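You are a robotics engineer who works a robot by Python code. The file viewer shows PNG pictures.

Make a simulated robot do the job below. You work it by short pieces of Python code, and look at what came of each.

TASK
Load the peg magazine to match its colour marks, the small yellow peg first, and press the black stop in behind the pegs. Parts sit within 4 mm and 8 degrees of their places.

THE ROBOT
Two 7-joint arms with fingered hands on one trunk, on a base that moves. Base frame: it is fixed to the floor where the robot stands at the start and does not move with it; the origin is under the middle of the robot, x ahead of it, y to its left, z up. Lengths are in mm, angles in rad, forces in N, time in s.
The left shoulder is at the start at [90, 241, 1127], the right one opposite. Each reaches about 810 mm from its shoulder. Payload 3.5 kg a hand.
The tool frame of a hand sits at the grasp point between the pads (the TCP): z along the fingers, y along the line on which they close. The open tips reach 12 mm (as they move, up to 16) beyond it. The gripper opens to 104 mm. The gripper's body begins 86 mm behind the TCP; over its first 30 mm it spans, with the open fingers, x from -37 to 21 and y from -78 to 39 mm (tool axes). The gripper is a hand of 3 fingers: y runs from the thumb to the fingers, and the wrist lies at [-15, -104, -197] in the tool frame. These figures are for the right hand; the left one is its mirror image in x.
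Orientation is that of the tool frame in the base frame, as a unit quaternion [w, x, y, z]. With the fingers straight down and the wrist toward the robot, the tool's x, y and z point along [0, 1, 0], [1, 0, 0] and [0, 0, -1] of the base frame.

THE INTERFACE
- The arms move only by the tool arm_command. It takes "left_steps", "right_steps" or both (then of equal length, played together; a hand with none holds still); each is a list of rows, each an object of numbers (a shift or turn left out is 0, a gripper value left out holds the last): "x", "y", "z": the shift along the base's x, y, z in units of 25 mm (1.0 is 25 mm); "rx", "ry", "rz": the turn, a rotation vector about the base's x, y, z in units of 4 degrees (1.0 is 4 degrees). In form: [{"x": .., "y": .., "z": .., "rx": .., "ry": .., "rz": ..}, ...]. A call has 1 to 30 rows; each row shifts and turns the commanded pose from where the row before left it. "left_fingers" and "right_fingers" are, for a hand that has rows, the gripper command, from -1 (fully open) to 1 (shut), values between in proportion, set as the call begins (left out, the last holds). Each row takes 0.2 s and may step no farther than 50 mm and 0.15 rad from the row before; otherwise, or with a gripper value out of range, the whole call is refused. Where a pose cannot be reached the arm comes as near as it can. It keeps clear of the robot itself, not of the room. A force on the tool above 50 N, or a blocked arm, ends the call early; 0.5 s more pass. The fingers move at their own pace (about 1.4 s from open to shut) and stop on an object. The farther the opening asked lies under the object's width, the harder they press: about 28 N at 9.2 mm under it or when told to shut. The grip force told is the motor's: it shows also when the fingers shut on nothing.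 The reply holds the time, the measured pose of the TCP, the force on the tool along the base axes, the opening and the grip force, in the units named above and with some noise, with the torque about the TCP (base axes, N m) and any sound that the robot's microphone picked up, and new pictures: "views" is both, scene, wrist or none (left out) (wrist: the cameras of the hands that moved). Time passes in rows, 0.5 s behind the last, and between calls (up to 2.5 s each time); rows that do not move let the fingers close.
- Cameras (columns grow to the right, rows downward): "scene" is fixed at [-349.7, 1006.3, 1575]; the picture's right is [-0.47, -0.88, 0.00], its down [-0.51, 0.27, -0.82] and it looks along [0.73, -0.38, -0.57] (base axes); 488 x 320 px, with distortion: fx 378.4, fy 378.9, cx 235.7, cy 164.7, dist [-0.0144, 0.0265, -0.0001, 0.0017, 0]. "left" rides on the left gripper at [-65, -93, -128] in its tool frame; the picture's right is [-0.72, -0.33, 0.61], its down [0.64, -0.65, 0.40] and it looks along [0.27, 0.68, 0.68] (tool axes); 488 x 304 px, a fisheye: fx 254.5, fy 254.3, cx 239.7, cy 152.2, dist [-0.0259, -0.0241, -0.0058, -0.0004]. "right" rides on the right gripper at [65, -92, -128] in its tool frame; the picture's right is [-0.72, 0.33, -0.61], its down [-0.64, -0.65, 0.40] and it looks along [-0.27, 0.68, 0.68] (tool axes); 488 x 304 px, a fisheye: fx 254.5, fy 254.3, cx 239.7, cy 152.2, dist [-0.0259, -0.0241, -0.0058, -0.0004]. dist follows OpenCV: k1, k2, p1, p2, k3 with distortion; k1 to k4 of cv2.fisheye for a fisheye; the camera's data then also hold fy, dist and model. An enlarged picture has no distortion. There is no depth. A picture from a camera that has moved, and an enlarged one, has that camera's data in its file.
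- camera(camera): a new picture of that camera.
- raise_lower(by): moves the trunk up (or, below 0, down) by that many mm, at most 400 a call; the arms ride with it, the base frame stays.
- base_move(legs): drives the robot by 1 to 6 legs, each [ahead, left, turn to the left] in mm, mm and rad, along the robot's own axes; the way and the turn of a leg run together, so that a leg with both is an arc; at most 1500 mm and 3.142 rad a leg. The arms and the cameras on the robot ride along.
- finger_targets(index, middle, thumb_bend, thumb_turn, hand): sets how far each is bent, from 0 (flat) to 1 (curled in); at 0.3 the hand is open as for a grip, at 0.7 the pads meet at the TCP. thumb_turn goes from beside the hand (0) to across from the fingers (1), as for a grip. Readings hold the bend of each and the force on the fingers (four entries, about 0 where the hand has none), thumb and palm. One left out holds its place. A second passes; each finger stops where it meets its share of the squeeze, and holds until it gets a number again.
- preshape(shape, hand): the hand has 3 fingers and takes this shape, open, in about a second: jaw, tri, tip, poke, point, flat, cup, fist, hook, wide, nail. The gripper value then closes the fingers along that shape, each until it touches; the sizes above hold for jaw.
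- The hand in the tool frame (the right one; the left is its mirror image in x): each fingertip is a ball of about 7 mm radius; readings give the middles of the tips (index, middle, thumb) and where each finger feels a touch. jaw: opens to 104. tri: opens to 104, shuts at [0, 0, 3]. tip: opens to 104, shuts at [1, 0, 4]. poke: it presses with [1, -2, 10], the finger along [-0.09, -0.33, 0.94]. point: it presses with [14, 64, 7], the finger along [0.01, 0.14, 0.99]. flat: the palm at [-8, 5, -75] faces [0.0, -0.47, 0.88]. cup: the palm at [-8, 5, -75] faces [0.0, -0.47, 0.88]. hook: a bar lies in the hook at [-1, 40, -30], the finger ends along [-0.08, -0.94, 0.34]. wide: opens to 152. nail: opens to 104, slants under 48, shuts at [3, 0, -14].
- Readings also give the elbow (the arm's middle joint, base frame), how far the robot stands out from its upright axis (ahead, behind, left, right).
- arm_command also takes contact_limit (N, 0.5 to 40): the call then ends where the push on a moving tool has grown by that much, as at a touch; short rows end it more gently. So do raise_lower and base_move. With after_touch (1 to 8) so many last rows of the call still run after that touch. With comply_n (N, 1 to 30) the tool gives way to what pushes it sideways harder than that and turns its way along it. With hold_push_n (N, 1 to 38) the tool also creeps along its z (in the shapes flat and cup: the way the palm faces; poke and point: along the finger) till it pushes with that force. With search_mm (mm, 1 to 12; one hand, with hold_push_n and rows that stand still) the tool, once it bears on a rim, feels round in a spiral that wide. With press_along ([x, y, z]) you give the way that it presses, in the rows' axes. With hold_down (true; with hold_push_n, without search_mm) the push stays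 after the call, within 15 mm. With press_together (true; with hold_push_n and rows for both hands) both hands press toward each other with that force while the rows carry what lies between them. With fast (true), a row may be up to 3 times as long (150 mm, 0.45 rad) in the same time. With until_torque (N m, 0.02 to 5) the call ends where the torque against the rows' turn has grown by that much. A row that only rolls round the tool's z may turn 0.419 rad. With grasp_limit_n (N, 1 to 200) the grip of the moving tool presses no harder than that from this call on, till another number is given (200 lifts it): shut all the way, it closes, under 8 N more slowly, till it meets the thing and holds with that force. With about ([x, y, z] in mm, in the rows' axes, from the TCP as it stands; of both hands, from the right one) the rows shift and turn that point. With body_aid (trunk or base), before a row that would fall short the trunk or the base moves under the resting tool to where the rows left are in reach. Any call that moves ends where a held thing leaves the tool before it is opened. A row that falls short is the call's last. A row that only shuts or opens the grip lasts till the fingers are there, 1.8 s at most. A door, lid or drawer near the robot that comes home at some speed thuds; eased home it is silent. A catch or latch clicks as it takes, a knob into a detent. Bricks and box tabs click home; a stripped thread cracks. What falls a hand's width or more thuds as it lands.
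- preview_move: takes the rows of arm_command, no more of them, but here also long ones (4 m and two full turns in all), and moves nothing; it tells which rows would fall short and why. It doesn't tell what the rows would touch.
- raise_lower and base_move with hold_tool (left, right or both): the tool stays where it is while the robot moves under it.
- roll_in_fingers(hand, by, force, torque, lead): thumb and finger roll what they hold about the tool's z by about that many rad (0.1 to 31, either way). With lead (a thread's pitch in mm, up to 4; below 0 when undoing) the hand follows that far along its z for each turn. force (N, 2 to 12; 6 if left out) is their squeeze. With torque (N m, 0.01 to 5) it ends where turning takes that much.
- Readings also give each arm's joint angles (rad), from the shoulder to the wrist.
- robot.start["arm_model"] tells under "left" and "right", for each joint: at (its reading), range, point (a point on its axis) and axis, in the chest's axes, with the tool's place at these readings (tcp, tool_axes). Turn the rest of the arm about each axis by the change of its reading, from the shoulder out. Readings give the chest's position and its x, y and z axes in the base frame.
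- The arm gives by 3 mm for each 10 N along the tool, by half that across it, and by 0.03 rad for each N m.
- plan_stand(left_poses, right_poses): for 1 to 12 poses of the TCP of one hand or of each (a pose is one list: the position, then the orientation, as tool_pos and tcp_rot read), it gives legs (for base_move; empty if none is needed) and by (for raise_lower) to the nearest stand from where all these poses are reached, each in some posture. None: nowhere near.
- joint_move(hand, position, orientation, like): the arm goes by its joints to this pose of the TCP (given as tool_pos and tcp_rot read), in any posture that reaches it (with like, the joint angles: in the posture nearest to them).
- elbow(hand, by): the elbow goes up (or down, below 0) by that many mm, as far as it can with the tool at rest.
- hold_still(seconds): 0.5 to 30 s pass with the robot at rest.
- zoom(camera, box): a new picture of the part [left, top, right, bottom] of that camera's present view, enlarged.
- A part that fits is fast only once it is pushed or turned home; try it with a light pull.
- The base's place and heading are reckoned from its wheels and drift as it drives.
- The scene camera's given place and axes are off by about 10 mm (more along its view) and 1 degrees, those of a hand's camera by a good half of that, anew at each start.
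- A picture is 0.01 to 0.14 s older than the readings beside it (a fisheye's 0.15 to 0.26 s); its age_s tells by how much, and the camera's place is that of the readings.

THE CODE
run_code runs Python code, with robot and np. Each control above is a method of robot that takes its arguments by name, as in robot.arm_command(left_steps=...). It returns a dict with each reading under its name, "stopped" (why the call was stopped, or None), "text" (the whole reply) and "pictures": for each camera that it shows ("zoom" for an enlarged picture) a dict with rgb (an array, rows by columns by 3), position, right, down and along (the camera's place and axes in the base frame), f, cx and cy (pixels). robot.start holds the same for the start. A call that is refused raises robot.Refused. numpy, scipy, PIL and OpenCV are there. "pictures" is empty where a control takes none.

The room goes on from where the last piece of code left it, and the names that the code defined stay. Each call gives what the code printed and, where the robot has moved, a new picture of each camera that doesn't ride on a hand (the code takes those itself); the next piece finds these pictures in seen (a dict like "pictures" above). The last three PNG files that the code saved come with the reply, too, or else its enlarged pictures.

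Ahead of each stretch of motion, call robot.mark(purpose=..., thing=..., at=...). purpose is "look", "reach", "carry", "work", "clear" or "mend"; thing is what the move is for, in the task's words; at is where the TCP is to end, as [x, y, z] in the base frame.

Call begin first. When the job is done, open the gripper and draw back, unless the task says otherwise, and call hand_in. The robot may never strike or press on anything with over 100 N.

Request:
begin()

```text
The code runs in /workdir/runs/start0.
t: 0.0
left_tool_pos: [316.9, 471.8, 1136.9]
left_tcp_rot: [0.0, 0.707, 0.708, 0.001]
left_contact_force: [-0.1, 0.2, 0.3]
left_ft_torque: [0.02, -0.03, 0.0]
left_grip_width: 103.4
left_grip_force: 0.1
left_shape: jaw
left_bend: [0.3, 0.3, 0.3, 0.97]
left_finger forces: [0.0, 0.0, 0.0, 0.0, 0.0, 0.0]
left_fingertips: [[-6.2, 58.0, 3.2], [10.8, 59.3, 4.0], [-0.2, -59.0, 2.0]]
left_joint angles: [1.655, 1.957, -0.695, 2.08, 1.874, -1.574, 0.243]
left_elbow: [-1.5, 529.3, 1156.8]
right_tool_pos: [474.2, 3.7, 1072.2]
right_tcp_rot: [0.0, 0.707, 0.707, 0.0]
right_contact_force: [-0.7, 0.1, 0.8]
right_ft_torque: [-0.03, -0.01, 0.01]
right_grip_width: 103.4
right_grip_force: 0.1
right_shape: jaw
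right_bend: [0.3, 0.3, 0.3, 0.97]
right_finger forces: [0.1, 0.0, 0.1, 0.1, 0.1, 0.0]
right_fingertips: [[6.0, 57.1, 3.6], [-11.3, 59.1, 4.8], [-0.5, -59.3, 1.9]]
right_joint angles: [2.332, 0.257, -1.663, 1.881, -1.681, 1.487, -1.508]
right_elbow: [344.2, -290.2, 1283.0]
trunk travel left (down, up): [-225.0, 529.0]
robot x, y, heading: [2.1, 3.1, 0.003]
stands out: [549.0, 240.0, 593.0, 342.0]
chest position: [70.1, 1.5, 1130.7]
chest axes: [[0.9807, 0.0, -0.1953], [0.0, 1.0, 0.0], [0.1953, 0.0, 0.9807]]
at 0 s; pictures: scene
```

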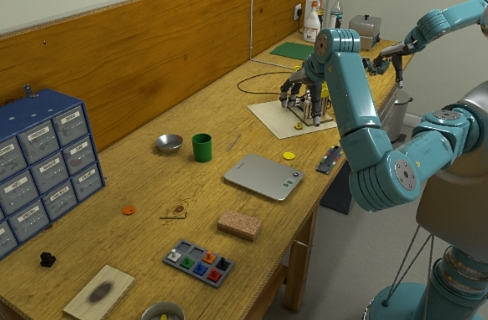

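```python
print(robot.start.keys())
print(robot.start['arm_model'])
from PIL import Image
def save(p,name,scale=1):
    im=Image.fromarray(p['rgb'])
    if scale!=1: im=im.resize((im.width*scale,im.height*scale),Image.LANCZOS)
    im.save(name)
r=robot.camera(camera='left'); pl=r['pictures']['left']; save(pl,'l.png',2)
r=robot.camera(camera='right'); pr=r['pictures']['right']; save(pr,'r.png',2)
r=robot.zoom(camera='scene',box=[230,60,390,190]); pz=r['pictures']['zoom']; save(pz,'z.png')
for p in (pl,pr,pz):
    print({k:(v if k!='rgb' else v.shape) for k,v in p.items()})
```

```text
dict_keys(['stopped', 'text', 't', 'left_tool_pos', 'left_tcp_rot', 'left_contact_force', 'left_ft_torque', 'left_grip_width', 'left_grip_force', 'left_shape', 'left_bend', 'left_finger forces', 'left_fingertips', 'left_joint angles', 'left_elbow', 'right_tool_pos', 'right_tcp_rot', 'right_contact_force', 'right_ft_torque', 'right_grip_width', 'right_grip_force', 'right_shape', 'right_bend', 'right_finger forces', 'right_fingertips', 'right_joint angles', 'right_elbow', 'trunk travel left (down, up)', 'robot x, y, heading', 'stands out', 'chest position', 'chest axes', 'pictures', 'arm_model'])
{'left': {'at': [1.65387, 1.95721, -0.69447, 2.08061, 1.87413, -1.57481, 0.24295], 'range': [[-1.15192, 2.96706], [-0.40143, 2.56563], [-2.56563, 2.56563], [0.03491, 2.51327], [-2.86234, 2.86234], [-2.00713, 2.00713], [-3.00197, 3.00197]], 'point': [[20.0, 173.5, 0.0], [20.0, 240.5, 0.0], [-14.0, 324.3, -2.8], [-78.2, 526.8, 14.0], [-22.9, 531.9, 89.3], [98.9, 486.2, 226.9], [139.9, 486.2, 190.3]], 'axis': [[0.0, -1.0, 0.0], [-0.0831, 0.0, 0.9965], [0.3756, -0.9262, 0.0313], [0.7624, 0.2896, -0.5786], [-0.6432, 0.2415, -0.7266], [-0.1603, -0.9704, -0.1806], [-0.7461, -0.0007, 0.6658]], 'slides': [False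, False, False, False, False, False, False], 'tcp': [239.8, 471.3, 53.8], 'tool_axes': [[0.0001, 1.0, 0.0011], [0.9808, -0.0004, 0.1952], [0.1952, 0.0011, -0.9808]]}, 'right': {'at': [2.33106, 0.25726, -1.66312, 1.88164, -1.68093, 1.48789, -1.50849], 'range': [[-1.15192, 2.96706], [-0.40143, 2.56563], [-2.56563, 2.56563], [0.03491, 2.51327], [-2.86234, 2.86234], [-2.00713, 2.00713], [-3.00197, 3.00197]], 'point': [[20.0, -173.5, 0.0], [20.0, -240.5, 0.0], [83.4, -263.5, 60.3], [238.5, -289.6, 204.1], [261.7, -199.5, 214.3], [265.6, -11.2, 195.1], [306.6, -11.2, 158.4]], 'axis': [[0.0, -1.0, 0.0], [0.6892, 0.0, -0.7246], [0.7008, -0.2544, 0.6665], [-0.6692, 0.0892, 0.7377], [0.0209, 0.9946, -0.1013], [-0.6648, -0.0619, -0.7445], [0.7459, -0.0002, -0.666]], 'slides': [False, False, False, False, False, False, False], 'tcp': [406.5, 3.9, 22.0], 'tool_axes': [[0.0004, 1.0, 0.0001], [0.9808, -0.0004, 0.1949], [0.1949, 0.0, -0.9808]]}}
{'position': array([ 223.5,  407. , 1266. ]), 'right': array([-0.3259, -0.7194, -0.6135]), 'down': array([-0.653 ,  0.6404, -0.4042]), 'along': array([ 0.6836,  0.2689, -0.6784]), 'f': 254.5, 'cx': 239.7, 'cy': 152.2, 'fy': 254.3, 'dist': array([-0.0259, -0.0241, -0.0058, -0.0004]), 'model': 'fisheye', 'age_s': 0.233, 'rgb': (304, 488, 3)}
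{'position': array([ 381.5,   70.5, 1202. ]), 'right': array([ 0.3275, -0.7194,  0.6125]), 'down': array([-0.6534, -0.6407, -0.4032]), 'along': array([ 0.6825, -0.2682, -0.6798]), 'f': 254.5, 'cx': 239.7, 'cy': 152.2, 'fy': 254.3, 'dist': array([-0.0259, -0.0241, -0.0058, -0.0004]), 'model': 'fisheye', 'age_s': 0.172, 'rgb': (304, 488, 3)}
{'position': array([-349.7, 1006.3, 1575. ]), 'right': array([-0.4662, -0.8847,  0.    ]), 'down': array([-0.5065,  0.267 , -0.8199]), 'along': array([ 0.7253, -0.3823, -0.5726]), 'f': 935.1, 'cx': 60.4, 'cy': 258.5, 'age_s': 0.098, 'rgb': (321, 488, 3)}
at 0 s; pictures: l.png, r.png, z.png
```

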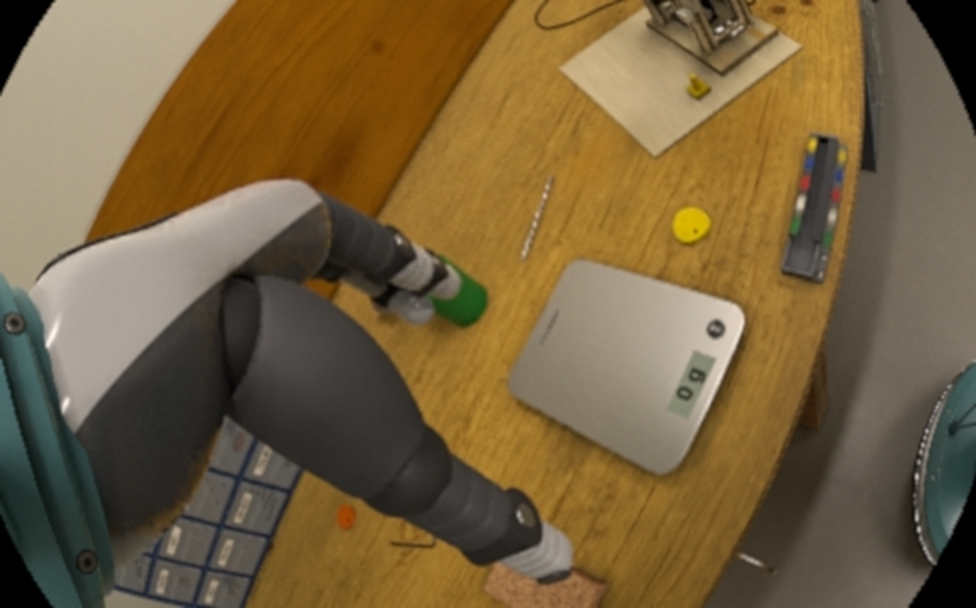

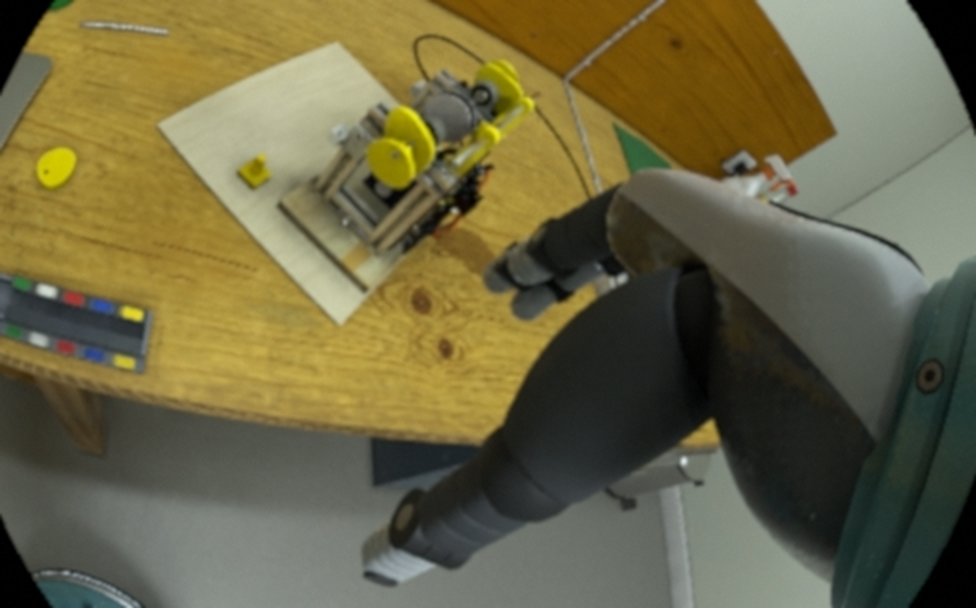

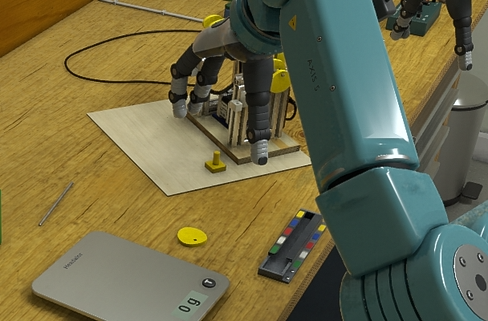

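```python
Z={}
def zoom(cam,box,name,scale=2):
    r=robot.zoom(camera=cam,box=box); p=r['pictures']['zoom']; save(p,name+'.png',scale); Z[name]=p
    print(name,{k:(v if k!='rgb' else v.shape) for k,v in p.items()})
    return p
zoom('scene',[155,230,245,295],'tray')
zoom('scene',[295,135,365,185],'mag')
zoom('scene',[20,235,90,285],'stop')
```

```text
tray {'position': array([-349.7, 1006.3, 1575. ]), 'right': array([-0.4662, -0.8847,  0.    ]), 'down': array([-0.5065,  0.267 , -0.8199]), 'along': array([ 0.7253, -0.3823, -0.5726]), 'f': 1864.2, 'cx': 420.5, 'cy': -321.6, 'age_s': 0.098, 'rgb': (321, 488, 3)}
mag {'position': array([-349.7, 1006.3, 1575. ]), 'right': array([-0.4662, -0.8847,  0.    ]), 'down': array([-0.5065,  0.267 , -0.8199]), 'along': array([ 0.7253, -0.3823, -0.5726]), 'f': 2432.5, 'cx': -361.9, 'cy': 190.8, 'age_s': 0.098, 'rgb': (321, 488, 3)}
stop {'position': array([-349.7, 1006.3, 1575. ]), 'right': array([-0.4662, -0.8847,  0.    ]), 'down': array([-0.5065,  0.267 , -0.8199]), 'along': array([ 0.7253, -0.3823, -0.5726]), 'f': 2424.4, 'cx': 1406.7, 'cy': -451.4, 'age_s': 0.098, 'rgb': (321, 488, 3)}
at 0 s; pictures: tray.png, mag.png, stop.png
```

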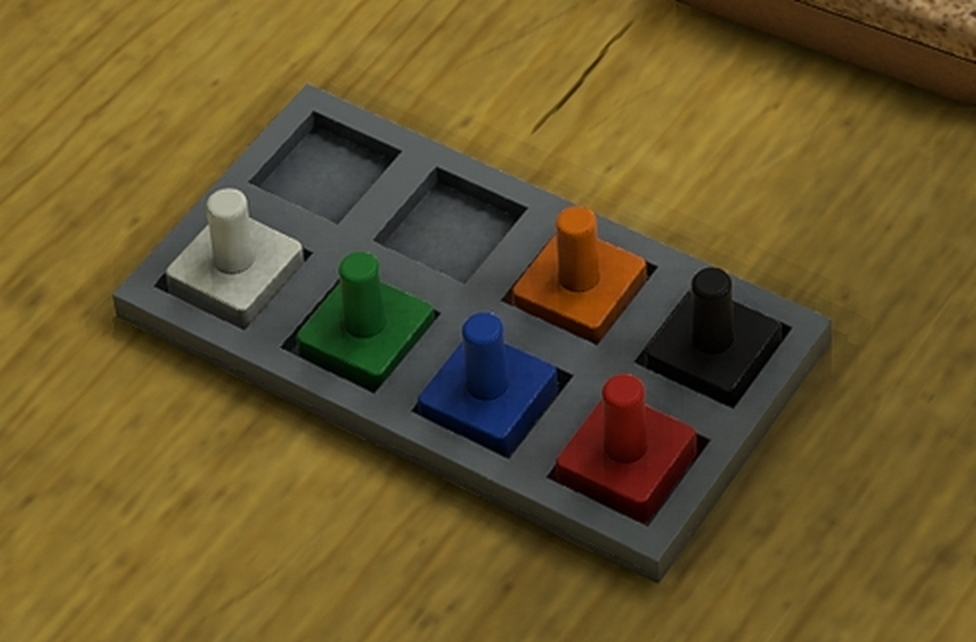

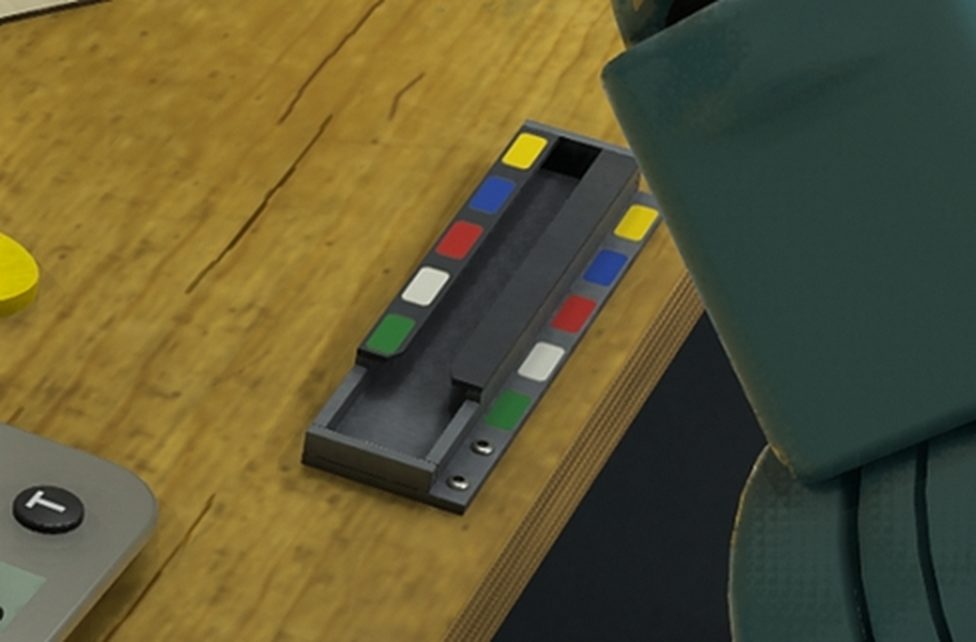

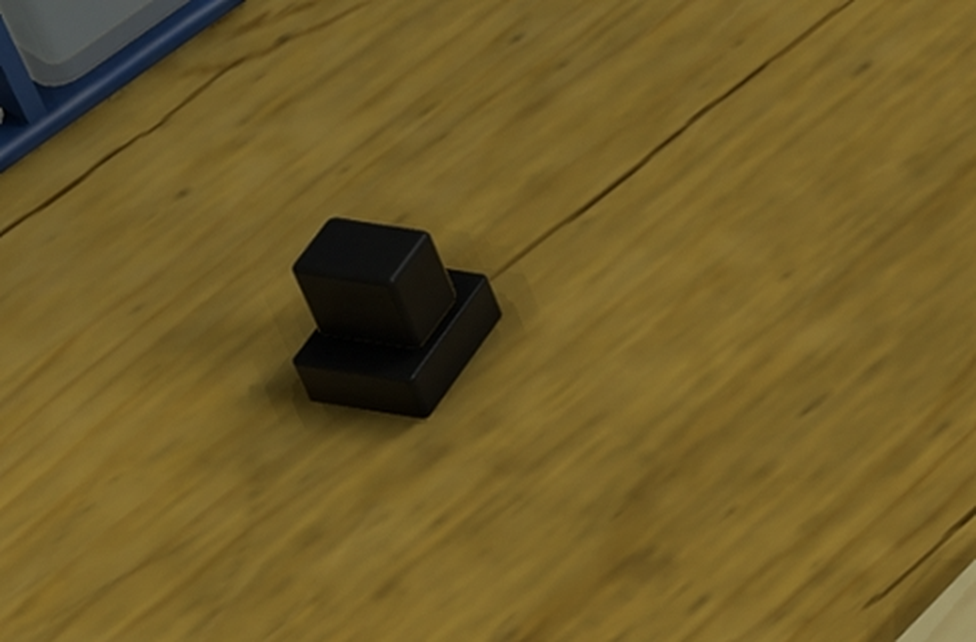

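```python
zoom('scene',[125,280,205,320],'tin')
zoom('scene',[270,105,330,145],'yel')
zoom('scene',[0,150,260,320],'leftpart')
```

```text
tin {'position': array([-349.7, 1006.3, 1575. ]), 'right': array([-0.4662, -0.8847,  0.    ]), 'down': array([-0.5065,  0.267 , -0.8199]), 'along': array([ 0.7253, -0.3823, -0.5726]), 'f': 2297.0, 'cx': 674.8, 'cy': -661.7, 'age_s': 0.098, 'rgb': (321, 488, 3)}
yel {'position': array([-349.7, 1006.3, 1575. ]), 'right': array([-0.4662, -0.8847,  0.    ]), 'down': array([-0.5065,  0.267 , -0.8199]), 'along': array([ 0.7253, -0.3823, -0.5726]), 'f': 3038.1, 'cx': -272.3, 'cy': 478.8, 'age_s': 0.098, 'rgb': (321, 488, 3)}
leftpart {'position': array([-349.7, 1006.3, 1575. ]), 'right': array([-0.4662, -0.8847,  0.    ]), 'down': array([-0.5065,  0.267 , -0.8199]), 'along': array([ 0.7253, -0.3823, -0.5726]), 'f': 707.3, 'cx': 442.6, 'cy': 28.9, 'age_s': 0.098, 'rgb': (321, 488, 3)}
at 0 s; pictures: tin.png, yel.png, leftpart.png
```

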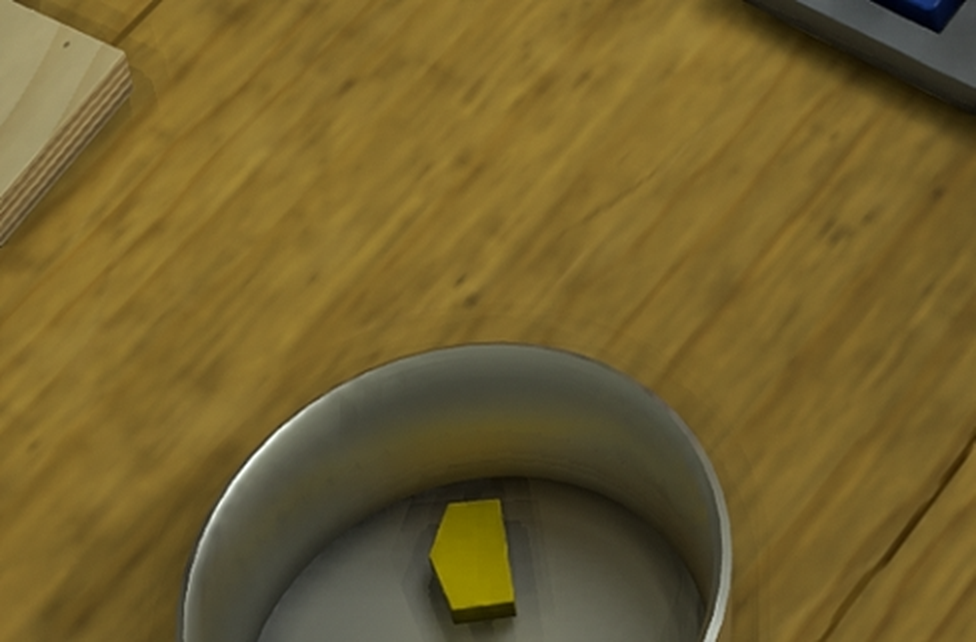

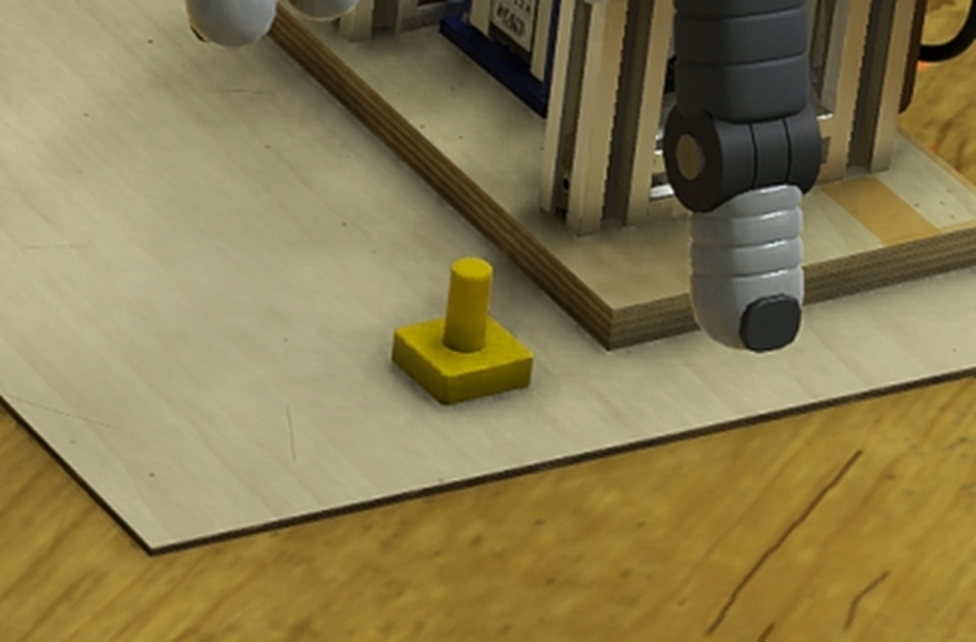

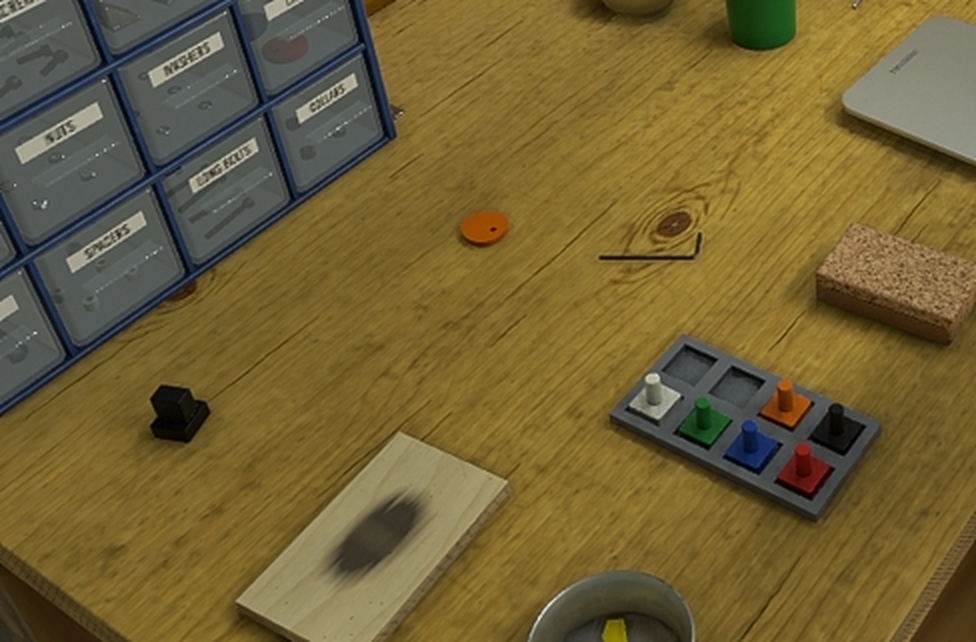

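```python
zoom('left',[375,55,445,150],'Lmag')
zoom('right',[0,120,90,200],'Rmag')
zoom('right',[100,60,160,110],'Ryel')
```

```text
Lmag {'position': array([ 223.5,  407. , 1266. ]), 'right': array([-0.3259, -0.7194, -0.6135]), 'down': array([-0.653 ,  0.6404, -0.4042]), 'along': array([ 0.6836,  0.2689, -0.6784]), 'f': 775.5, 'cx': -461.8, 'cy': 472.5, 'age_s': 0.233, 'rgb': (488, 488, 3)}
Rmag {'position': array([ 381.5,   70.5, 1202. ]), 'right': array([ 0.3275, -0.7194,  0.6125]), 'down': array([-0.6534, -0.6407, -0.4032]), 'along': array([ 0.6825, -0.2682, -0.6798]), 'f': 526.4, 'cx': 844.7, 'cy': 215.2, 'age_s': 0.172, 'rgb': (488, 488, 3)}
Ryel {'position': array([ 381.5,   70.5, 1202. ]), 'right': array([ 0.3275, -0.7194,  0.6125]), 'down': array([-0.6534, -0.6407, -0.4032]), 'along': array([ 0.6825, -0.2682, -0.6798]), 'f': 1470.0, 'cx': 970.3, 'cy': 692.0, 'age_s': 0.172, 'rgb': (488, 488, 3)}
at 0 s; pictures: Lmag.png, Rmag.png, Ryel.png
```

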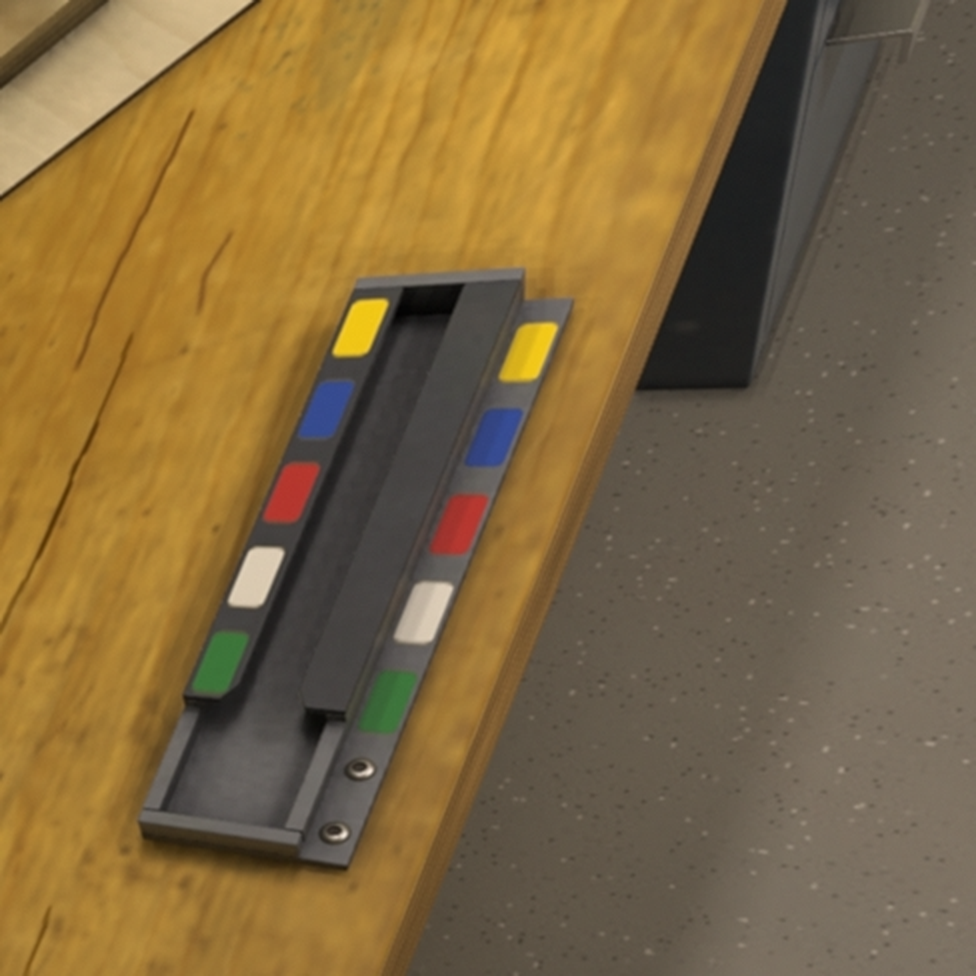

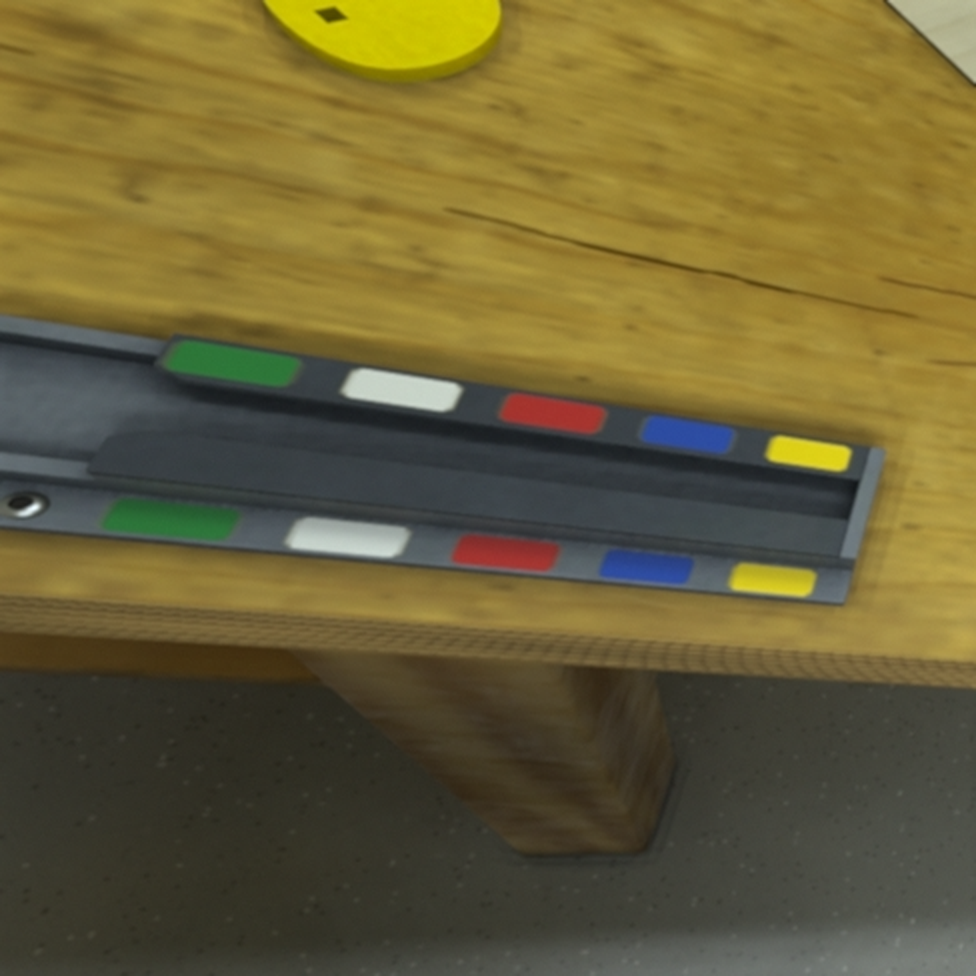

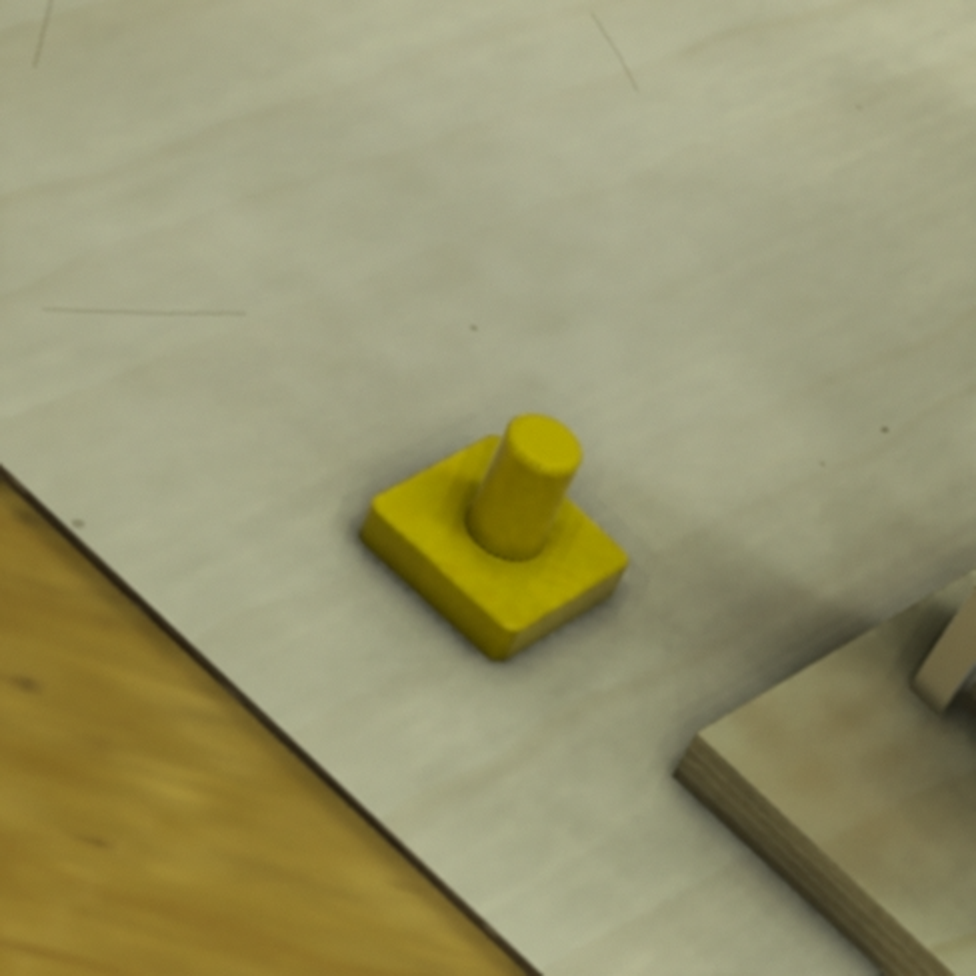

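```python
zoom('left',[320,20,380,65],'Lyel')
zoom('left',[150,220,330,304],'Llow')
```

```text
Lyel {'position': array([ 223.5,  407. , 1266. ]), 'right': array([-0.3259, -0.7194, -0.6135]), 'down': array([-0.653 ,  0.6404, -0.4042]), 'along': array([ 0.6836,  0.2689, -0.6784]), 'f': 1306.0, 'cx': -448.6, 'cy': 928.8, 'age_s': 0.233, 'rgb': (488, 488, 3)}
Llow {'position': array([ 223.5,  407. , 1266. ]), 'right': array([-0.3259, -0.7194, -0.6135]), 'down': array([-0.653 ,  0.6404, -0.4042]), 'along': array([ 0.6836,  0.2689, -0.6784]), 'f': 559.0, 'cx': 242.9, 'cy': -38.5, 'age_s': 0.233, 'rgb': (488, 488, 3)}
at 0 s; pictures: Lyel.png, Llow.png
```

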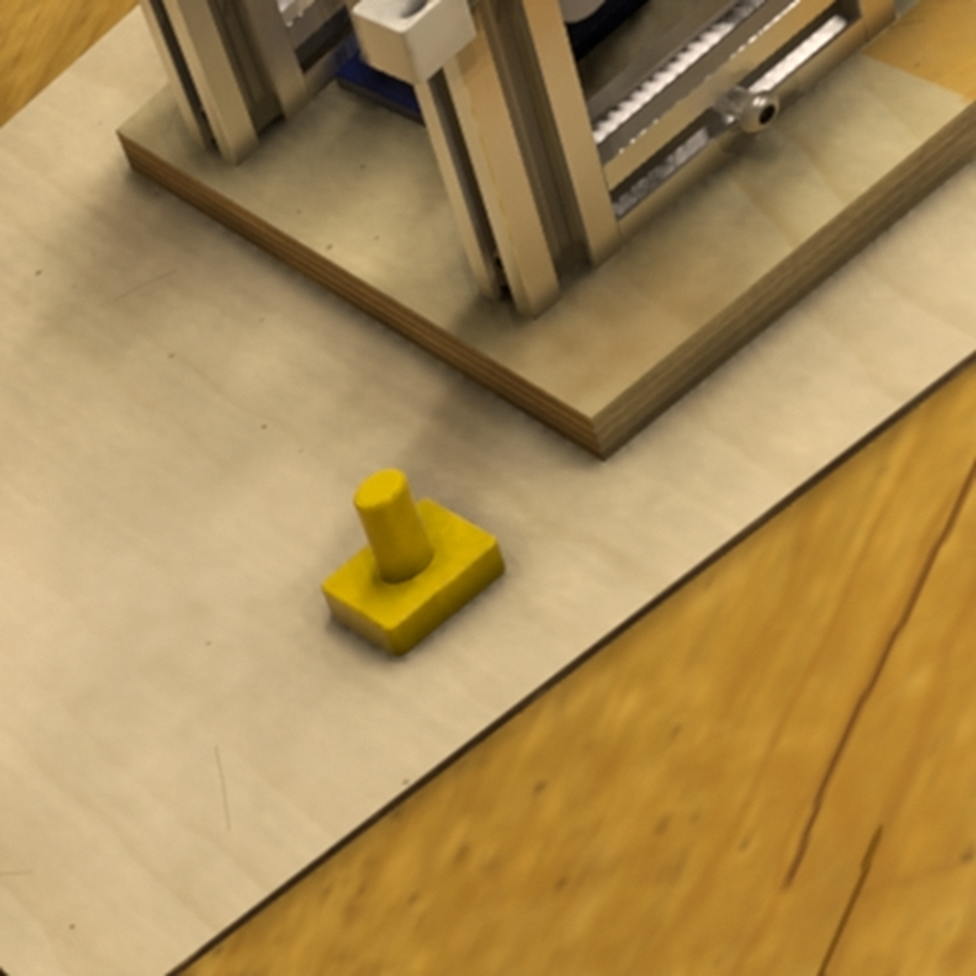

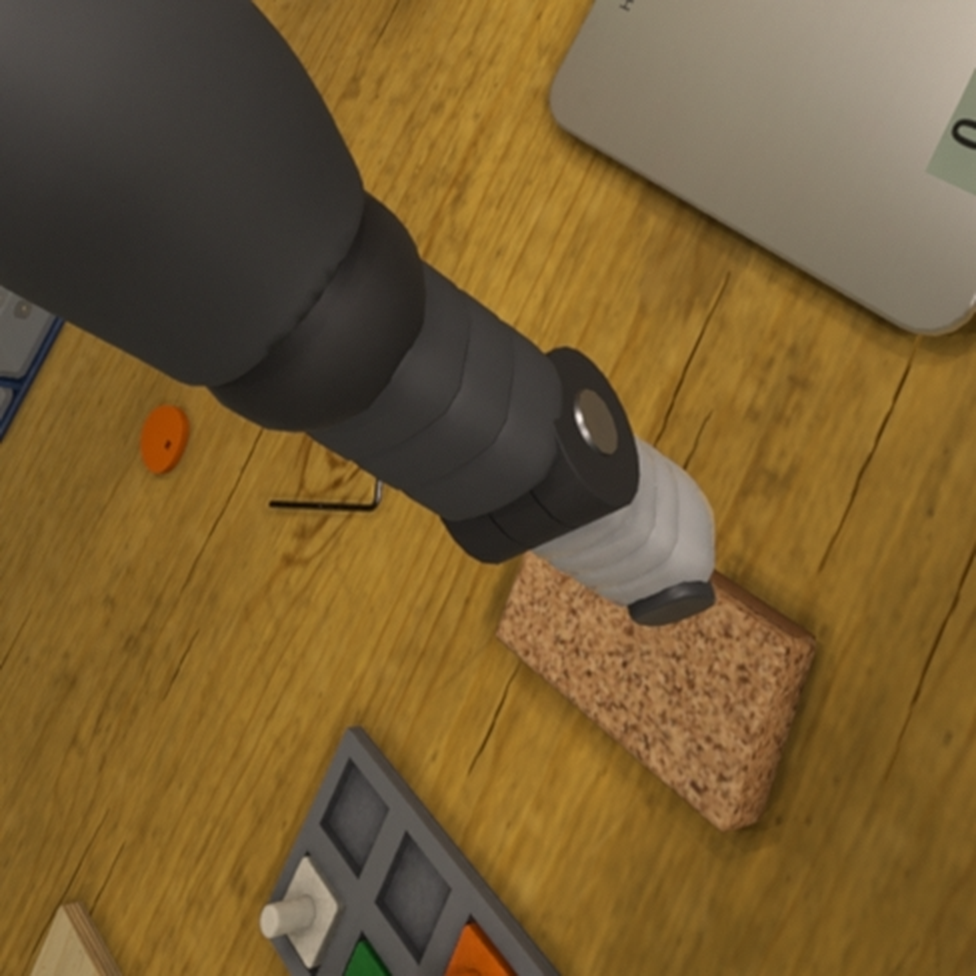

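```python
import cv2
np.set_printoptions(precision=1,suppress=True,linewidth=150)
def ray(p,u,v,s=2):
    u=(u+0.5)/s-0.5; v=(v+0.5)/s-0.5
    d=p['along']+p['right']*(u-p['cx'])/p['f']+p['down']*(v-p['cy'])/p['f']
    return np.array(p['position'],float),d/np.linalg.norm(d)
def tri(rays):
    A=np.zeros((3,3));b=np.zeros(3)
    for o,d in rays:
        M=np.eye(3)-np.outer(d,d);A+=M;b+=M@o
    x=np.linalg.solve(A,b)
    return x,[round(float(np.linalg.norm(np.cross(x-o,d))),1) for o,d in rays]
def onz(p,u,v,z,s=2):
    o,d=ray(p,u,v,s);return o+d*(z-o[2])/d[2]
def proj(p,X,s=2):
    d=np.array(X,float)-p['position']
    z=d@p['along'];u=p['cx']+p['f']*(d@p['right'])/z;v=p['cy']+p['f']*(d@p['down'])/z
    return np.array([(u+0.5)*s-0.5,(v+0.5)*s-0.5])
pts={
'Ytop':dict(mag=(524,151),Lmag=(361,327),Rmag=(808,453)),
'Btop':dict(mag=(492,194),Lmag=(326,409),Rmag=(687,435)),
'Rtop':dict(mag=(459,240),Lmag=(291,492),Rmag=(553,413)),
'Wtop':dict(mag=(425,286),Lmag=(256,577),Rmag=(402,389)),
'Gtop':dict(mag=(390,334),Lmag=(220,663),Rmag=(232,364)),
'Ylow':dict(mag=(636,222),Lmag=(529,352),Rmag=(772,580)),
'Blow':dict(mag=(605,267),Lmag=(494,437),Rmag=(646,567)),
'Rlow':dict(mag=(573,314),Lmag=(459,524),Rmag=(505,553)),
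'Wlow':dict(mag=(541,361),Lmag=(424,612),Rmag=(348,537)),
'Glow':dict(mag=(508,410),Lmag=(388,702),Rmag=(171,519)),
'pegtop':dict(yel=(471,267),Lyel=(380,488),Ryel=(543,443)),
'boardc_top':dict(yel=(612,310),Lyel=(594,418),Ryel=(699,735)),
'boardc_bot':dict(yel=(610,348),Lyel=(603,457),Ryel=(674,774)),
}
for k,v in pts.items():
    rs=[ray(Z[n],*uv) for n,uv in v.items()]
    print(k,*tri(rs),'| LR',*tri(rs[1:]))
```

```text
Ytop [498.7 167.  850.9] [4.1, 3.8, 3.1] | LR [500.3 166.8 843.2] [1.1, 1.1]
Btop [485.8 188.7 850.5] [4.1, 3.8, 3.3] | LR [487.2 188.8 842.9] [1.3, 1.3]
Rtop [473.  210.6 849.8] [3.8, 3.6, 3.1] | LR [474.2 210.9 842.8] [1.2, 1.2]
Wtop [460.  232.5 849.5] [3.8, 3.5, 3.1] | LR [460.9 233.1 842.7] [1.1, 1.1]
Gtop [446.9 254.4 849. ] [3.8, 3.4, 3.3] | LR [447.5 255.2 842.4] [1.3, 1.3]
Ylow [469.9 149.8 839. ] [3.8, 4.0, 2.9] | LR [471.4 149.3 830.8] [1.1, 1.1]
Blow [457.1 171.5 838.5] [3.7, 3.9, 2.9] | LR [458.3 171.4 830.8] [1.1, 1.1]
Rlow [444.2 193.4 837.9] [3.5, 3.6, 2.9] | LR [445.  193.5 830.7] [1.2, 1.2]
Wlow [431.2 215.1 837.6] [3.4, 3.6, 2.9] | LR [431.8 215.6 830.6] [1.1, 1.1]
Glow [418.2 237.  837.1] [3.3, 3.5, 2.8] | LR [418.7 237.7 830.3] [1.1, 1.1]
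pegtop [679.8 184.9 866.7] [6.9, 3.9, 4.5] | LR [682.8 184.7 858.8] [1.0, 1.0]
boardc_top [671.4 147.  849.6] [6.6, 4.2, 4.1] | LR [675.  146.1 840.9] [0.7, 0.7]
boardc_bot [670.9 147.1 839.8] [6.2, 4.1, 4.2] | LR [674.9 146.3 830.8] [1.0, 1.0]
at 0 s; pictures: none, as the robot has not moved
```

```python
zoom('left',[385,108,425,148],'Lmouth')
zoom('scene',[308,156,342,179],'Smouth')
zoom('right',[130,20,280,170],'Rmach')
for n,uv in dict(white=('tray',228,204),green=('tray',359,267),blue=('tray',483,327),red=('tray',624,390),orange=('tray',576,220),black=('tray',712,282)).items():
    print(n,onz(Z[uv[0]],uv[1],uv[2],865))
print('stop',onz(Z['stop'],362,250,865))
for uv in [(308,86),(113,297),(659,560),(831,319)]: print(onz(Z['tray'],*uv,843))
```

```text
Lmouth {'position': array([ 223.5,  407. , 1266. ]), 'right': array([-0.3, -0.7, -0.6]), 'down': array([-0.7,  0.6, -0.4]), 'along': array([ 0.7,  0.3, -0.7]), 'f': 1700.2, 'cx': -1108.8, 'cy': 450.5, 'age_s': 0.233, 'rgb': (488, 488, 3)}
Smouth {'position': array([-349.7, 1006.3, 1575. ]), 'right': array([-0.5, -0.9,  0. ]), 'down': array([-0.5,  0.3, -0.8]), 'along': array([ 0.7, -0.4, -0.6]), 'f': 5280.8, 'cx': -1001.8, 'cy': 121.3, 'age_s': 0.098, 'rgb': (321, 488, 3)}
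Rmach {'position': array([ 381.5,   70.5, 1202. ]), 'right': array([ 0.3, -0.7,  0.6]), 'down': array([-0.7, -0.6, -0.4]), 'along': array([ 0.7, -0.3, -0.7]), 'f': 689.5, 'cx': 363.3, 'cy': 435.9, 'age_s': 0.172, 'rgb': (488, 488, 3)}
white [293.1 841.5 865. ]
green [258.7 820.1 865. ]
blue [227.1 800.5 865. ]
red [193.8 778.4 865. ]
orange [247.6 766.5 865. ]
black [213.8 745.2 865. ]
stop [ 428.  1125.2  865. ]
[342.5 803.  843. ]
[297.3 872.8 843. ]
[161.6 785.2 843. ]
[206.7 716.  843. ]
at 0 s; pictures: Lmouth.png, Smouth.png, Rmach.png
```

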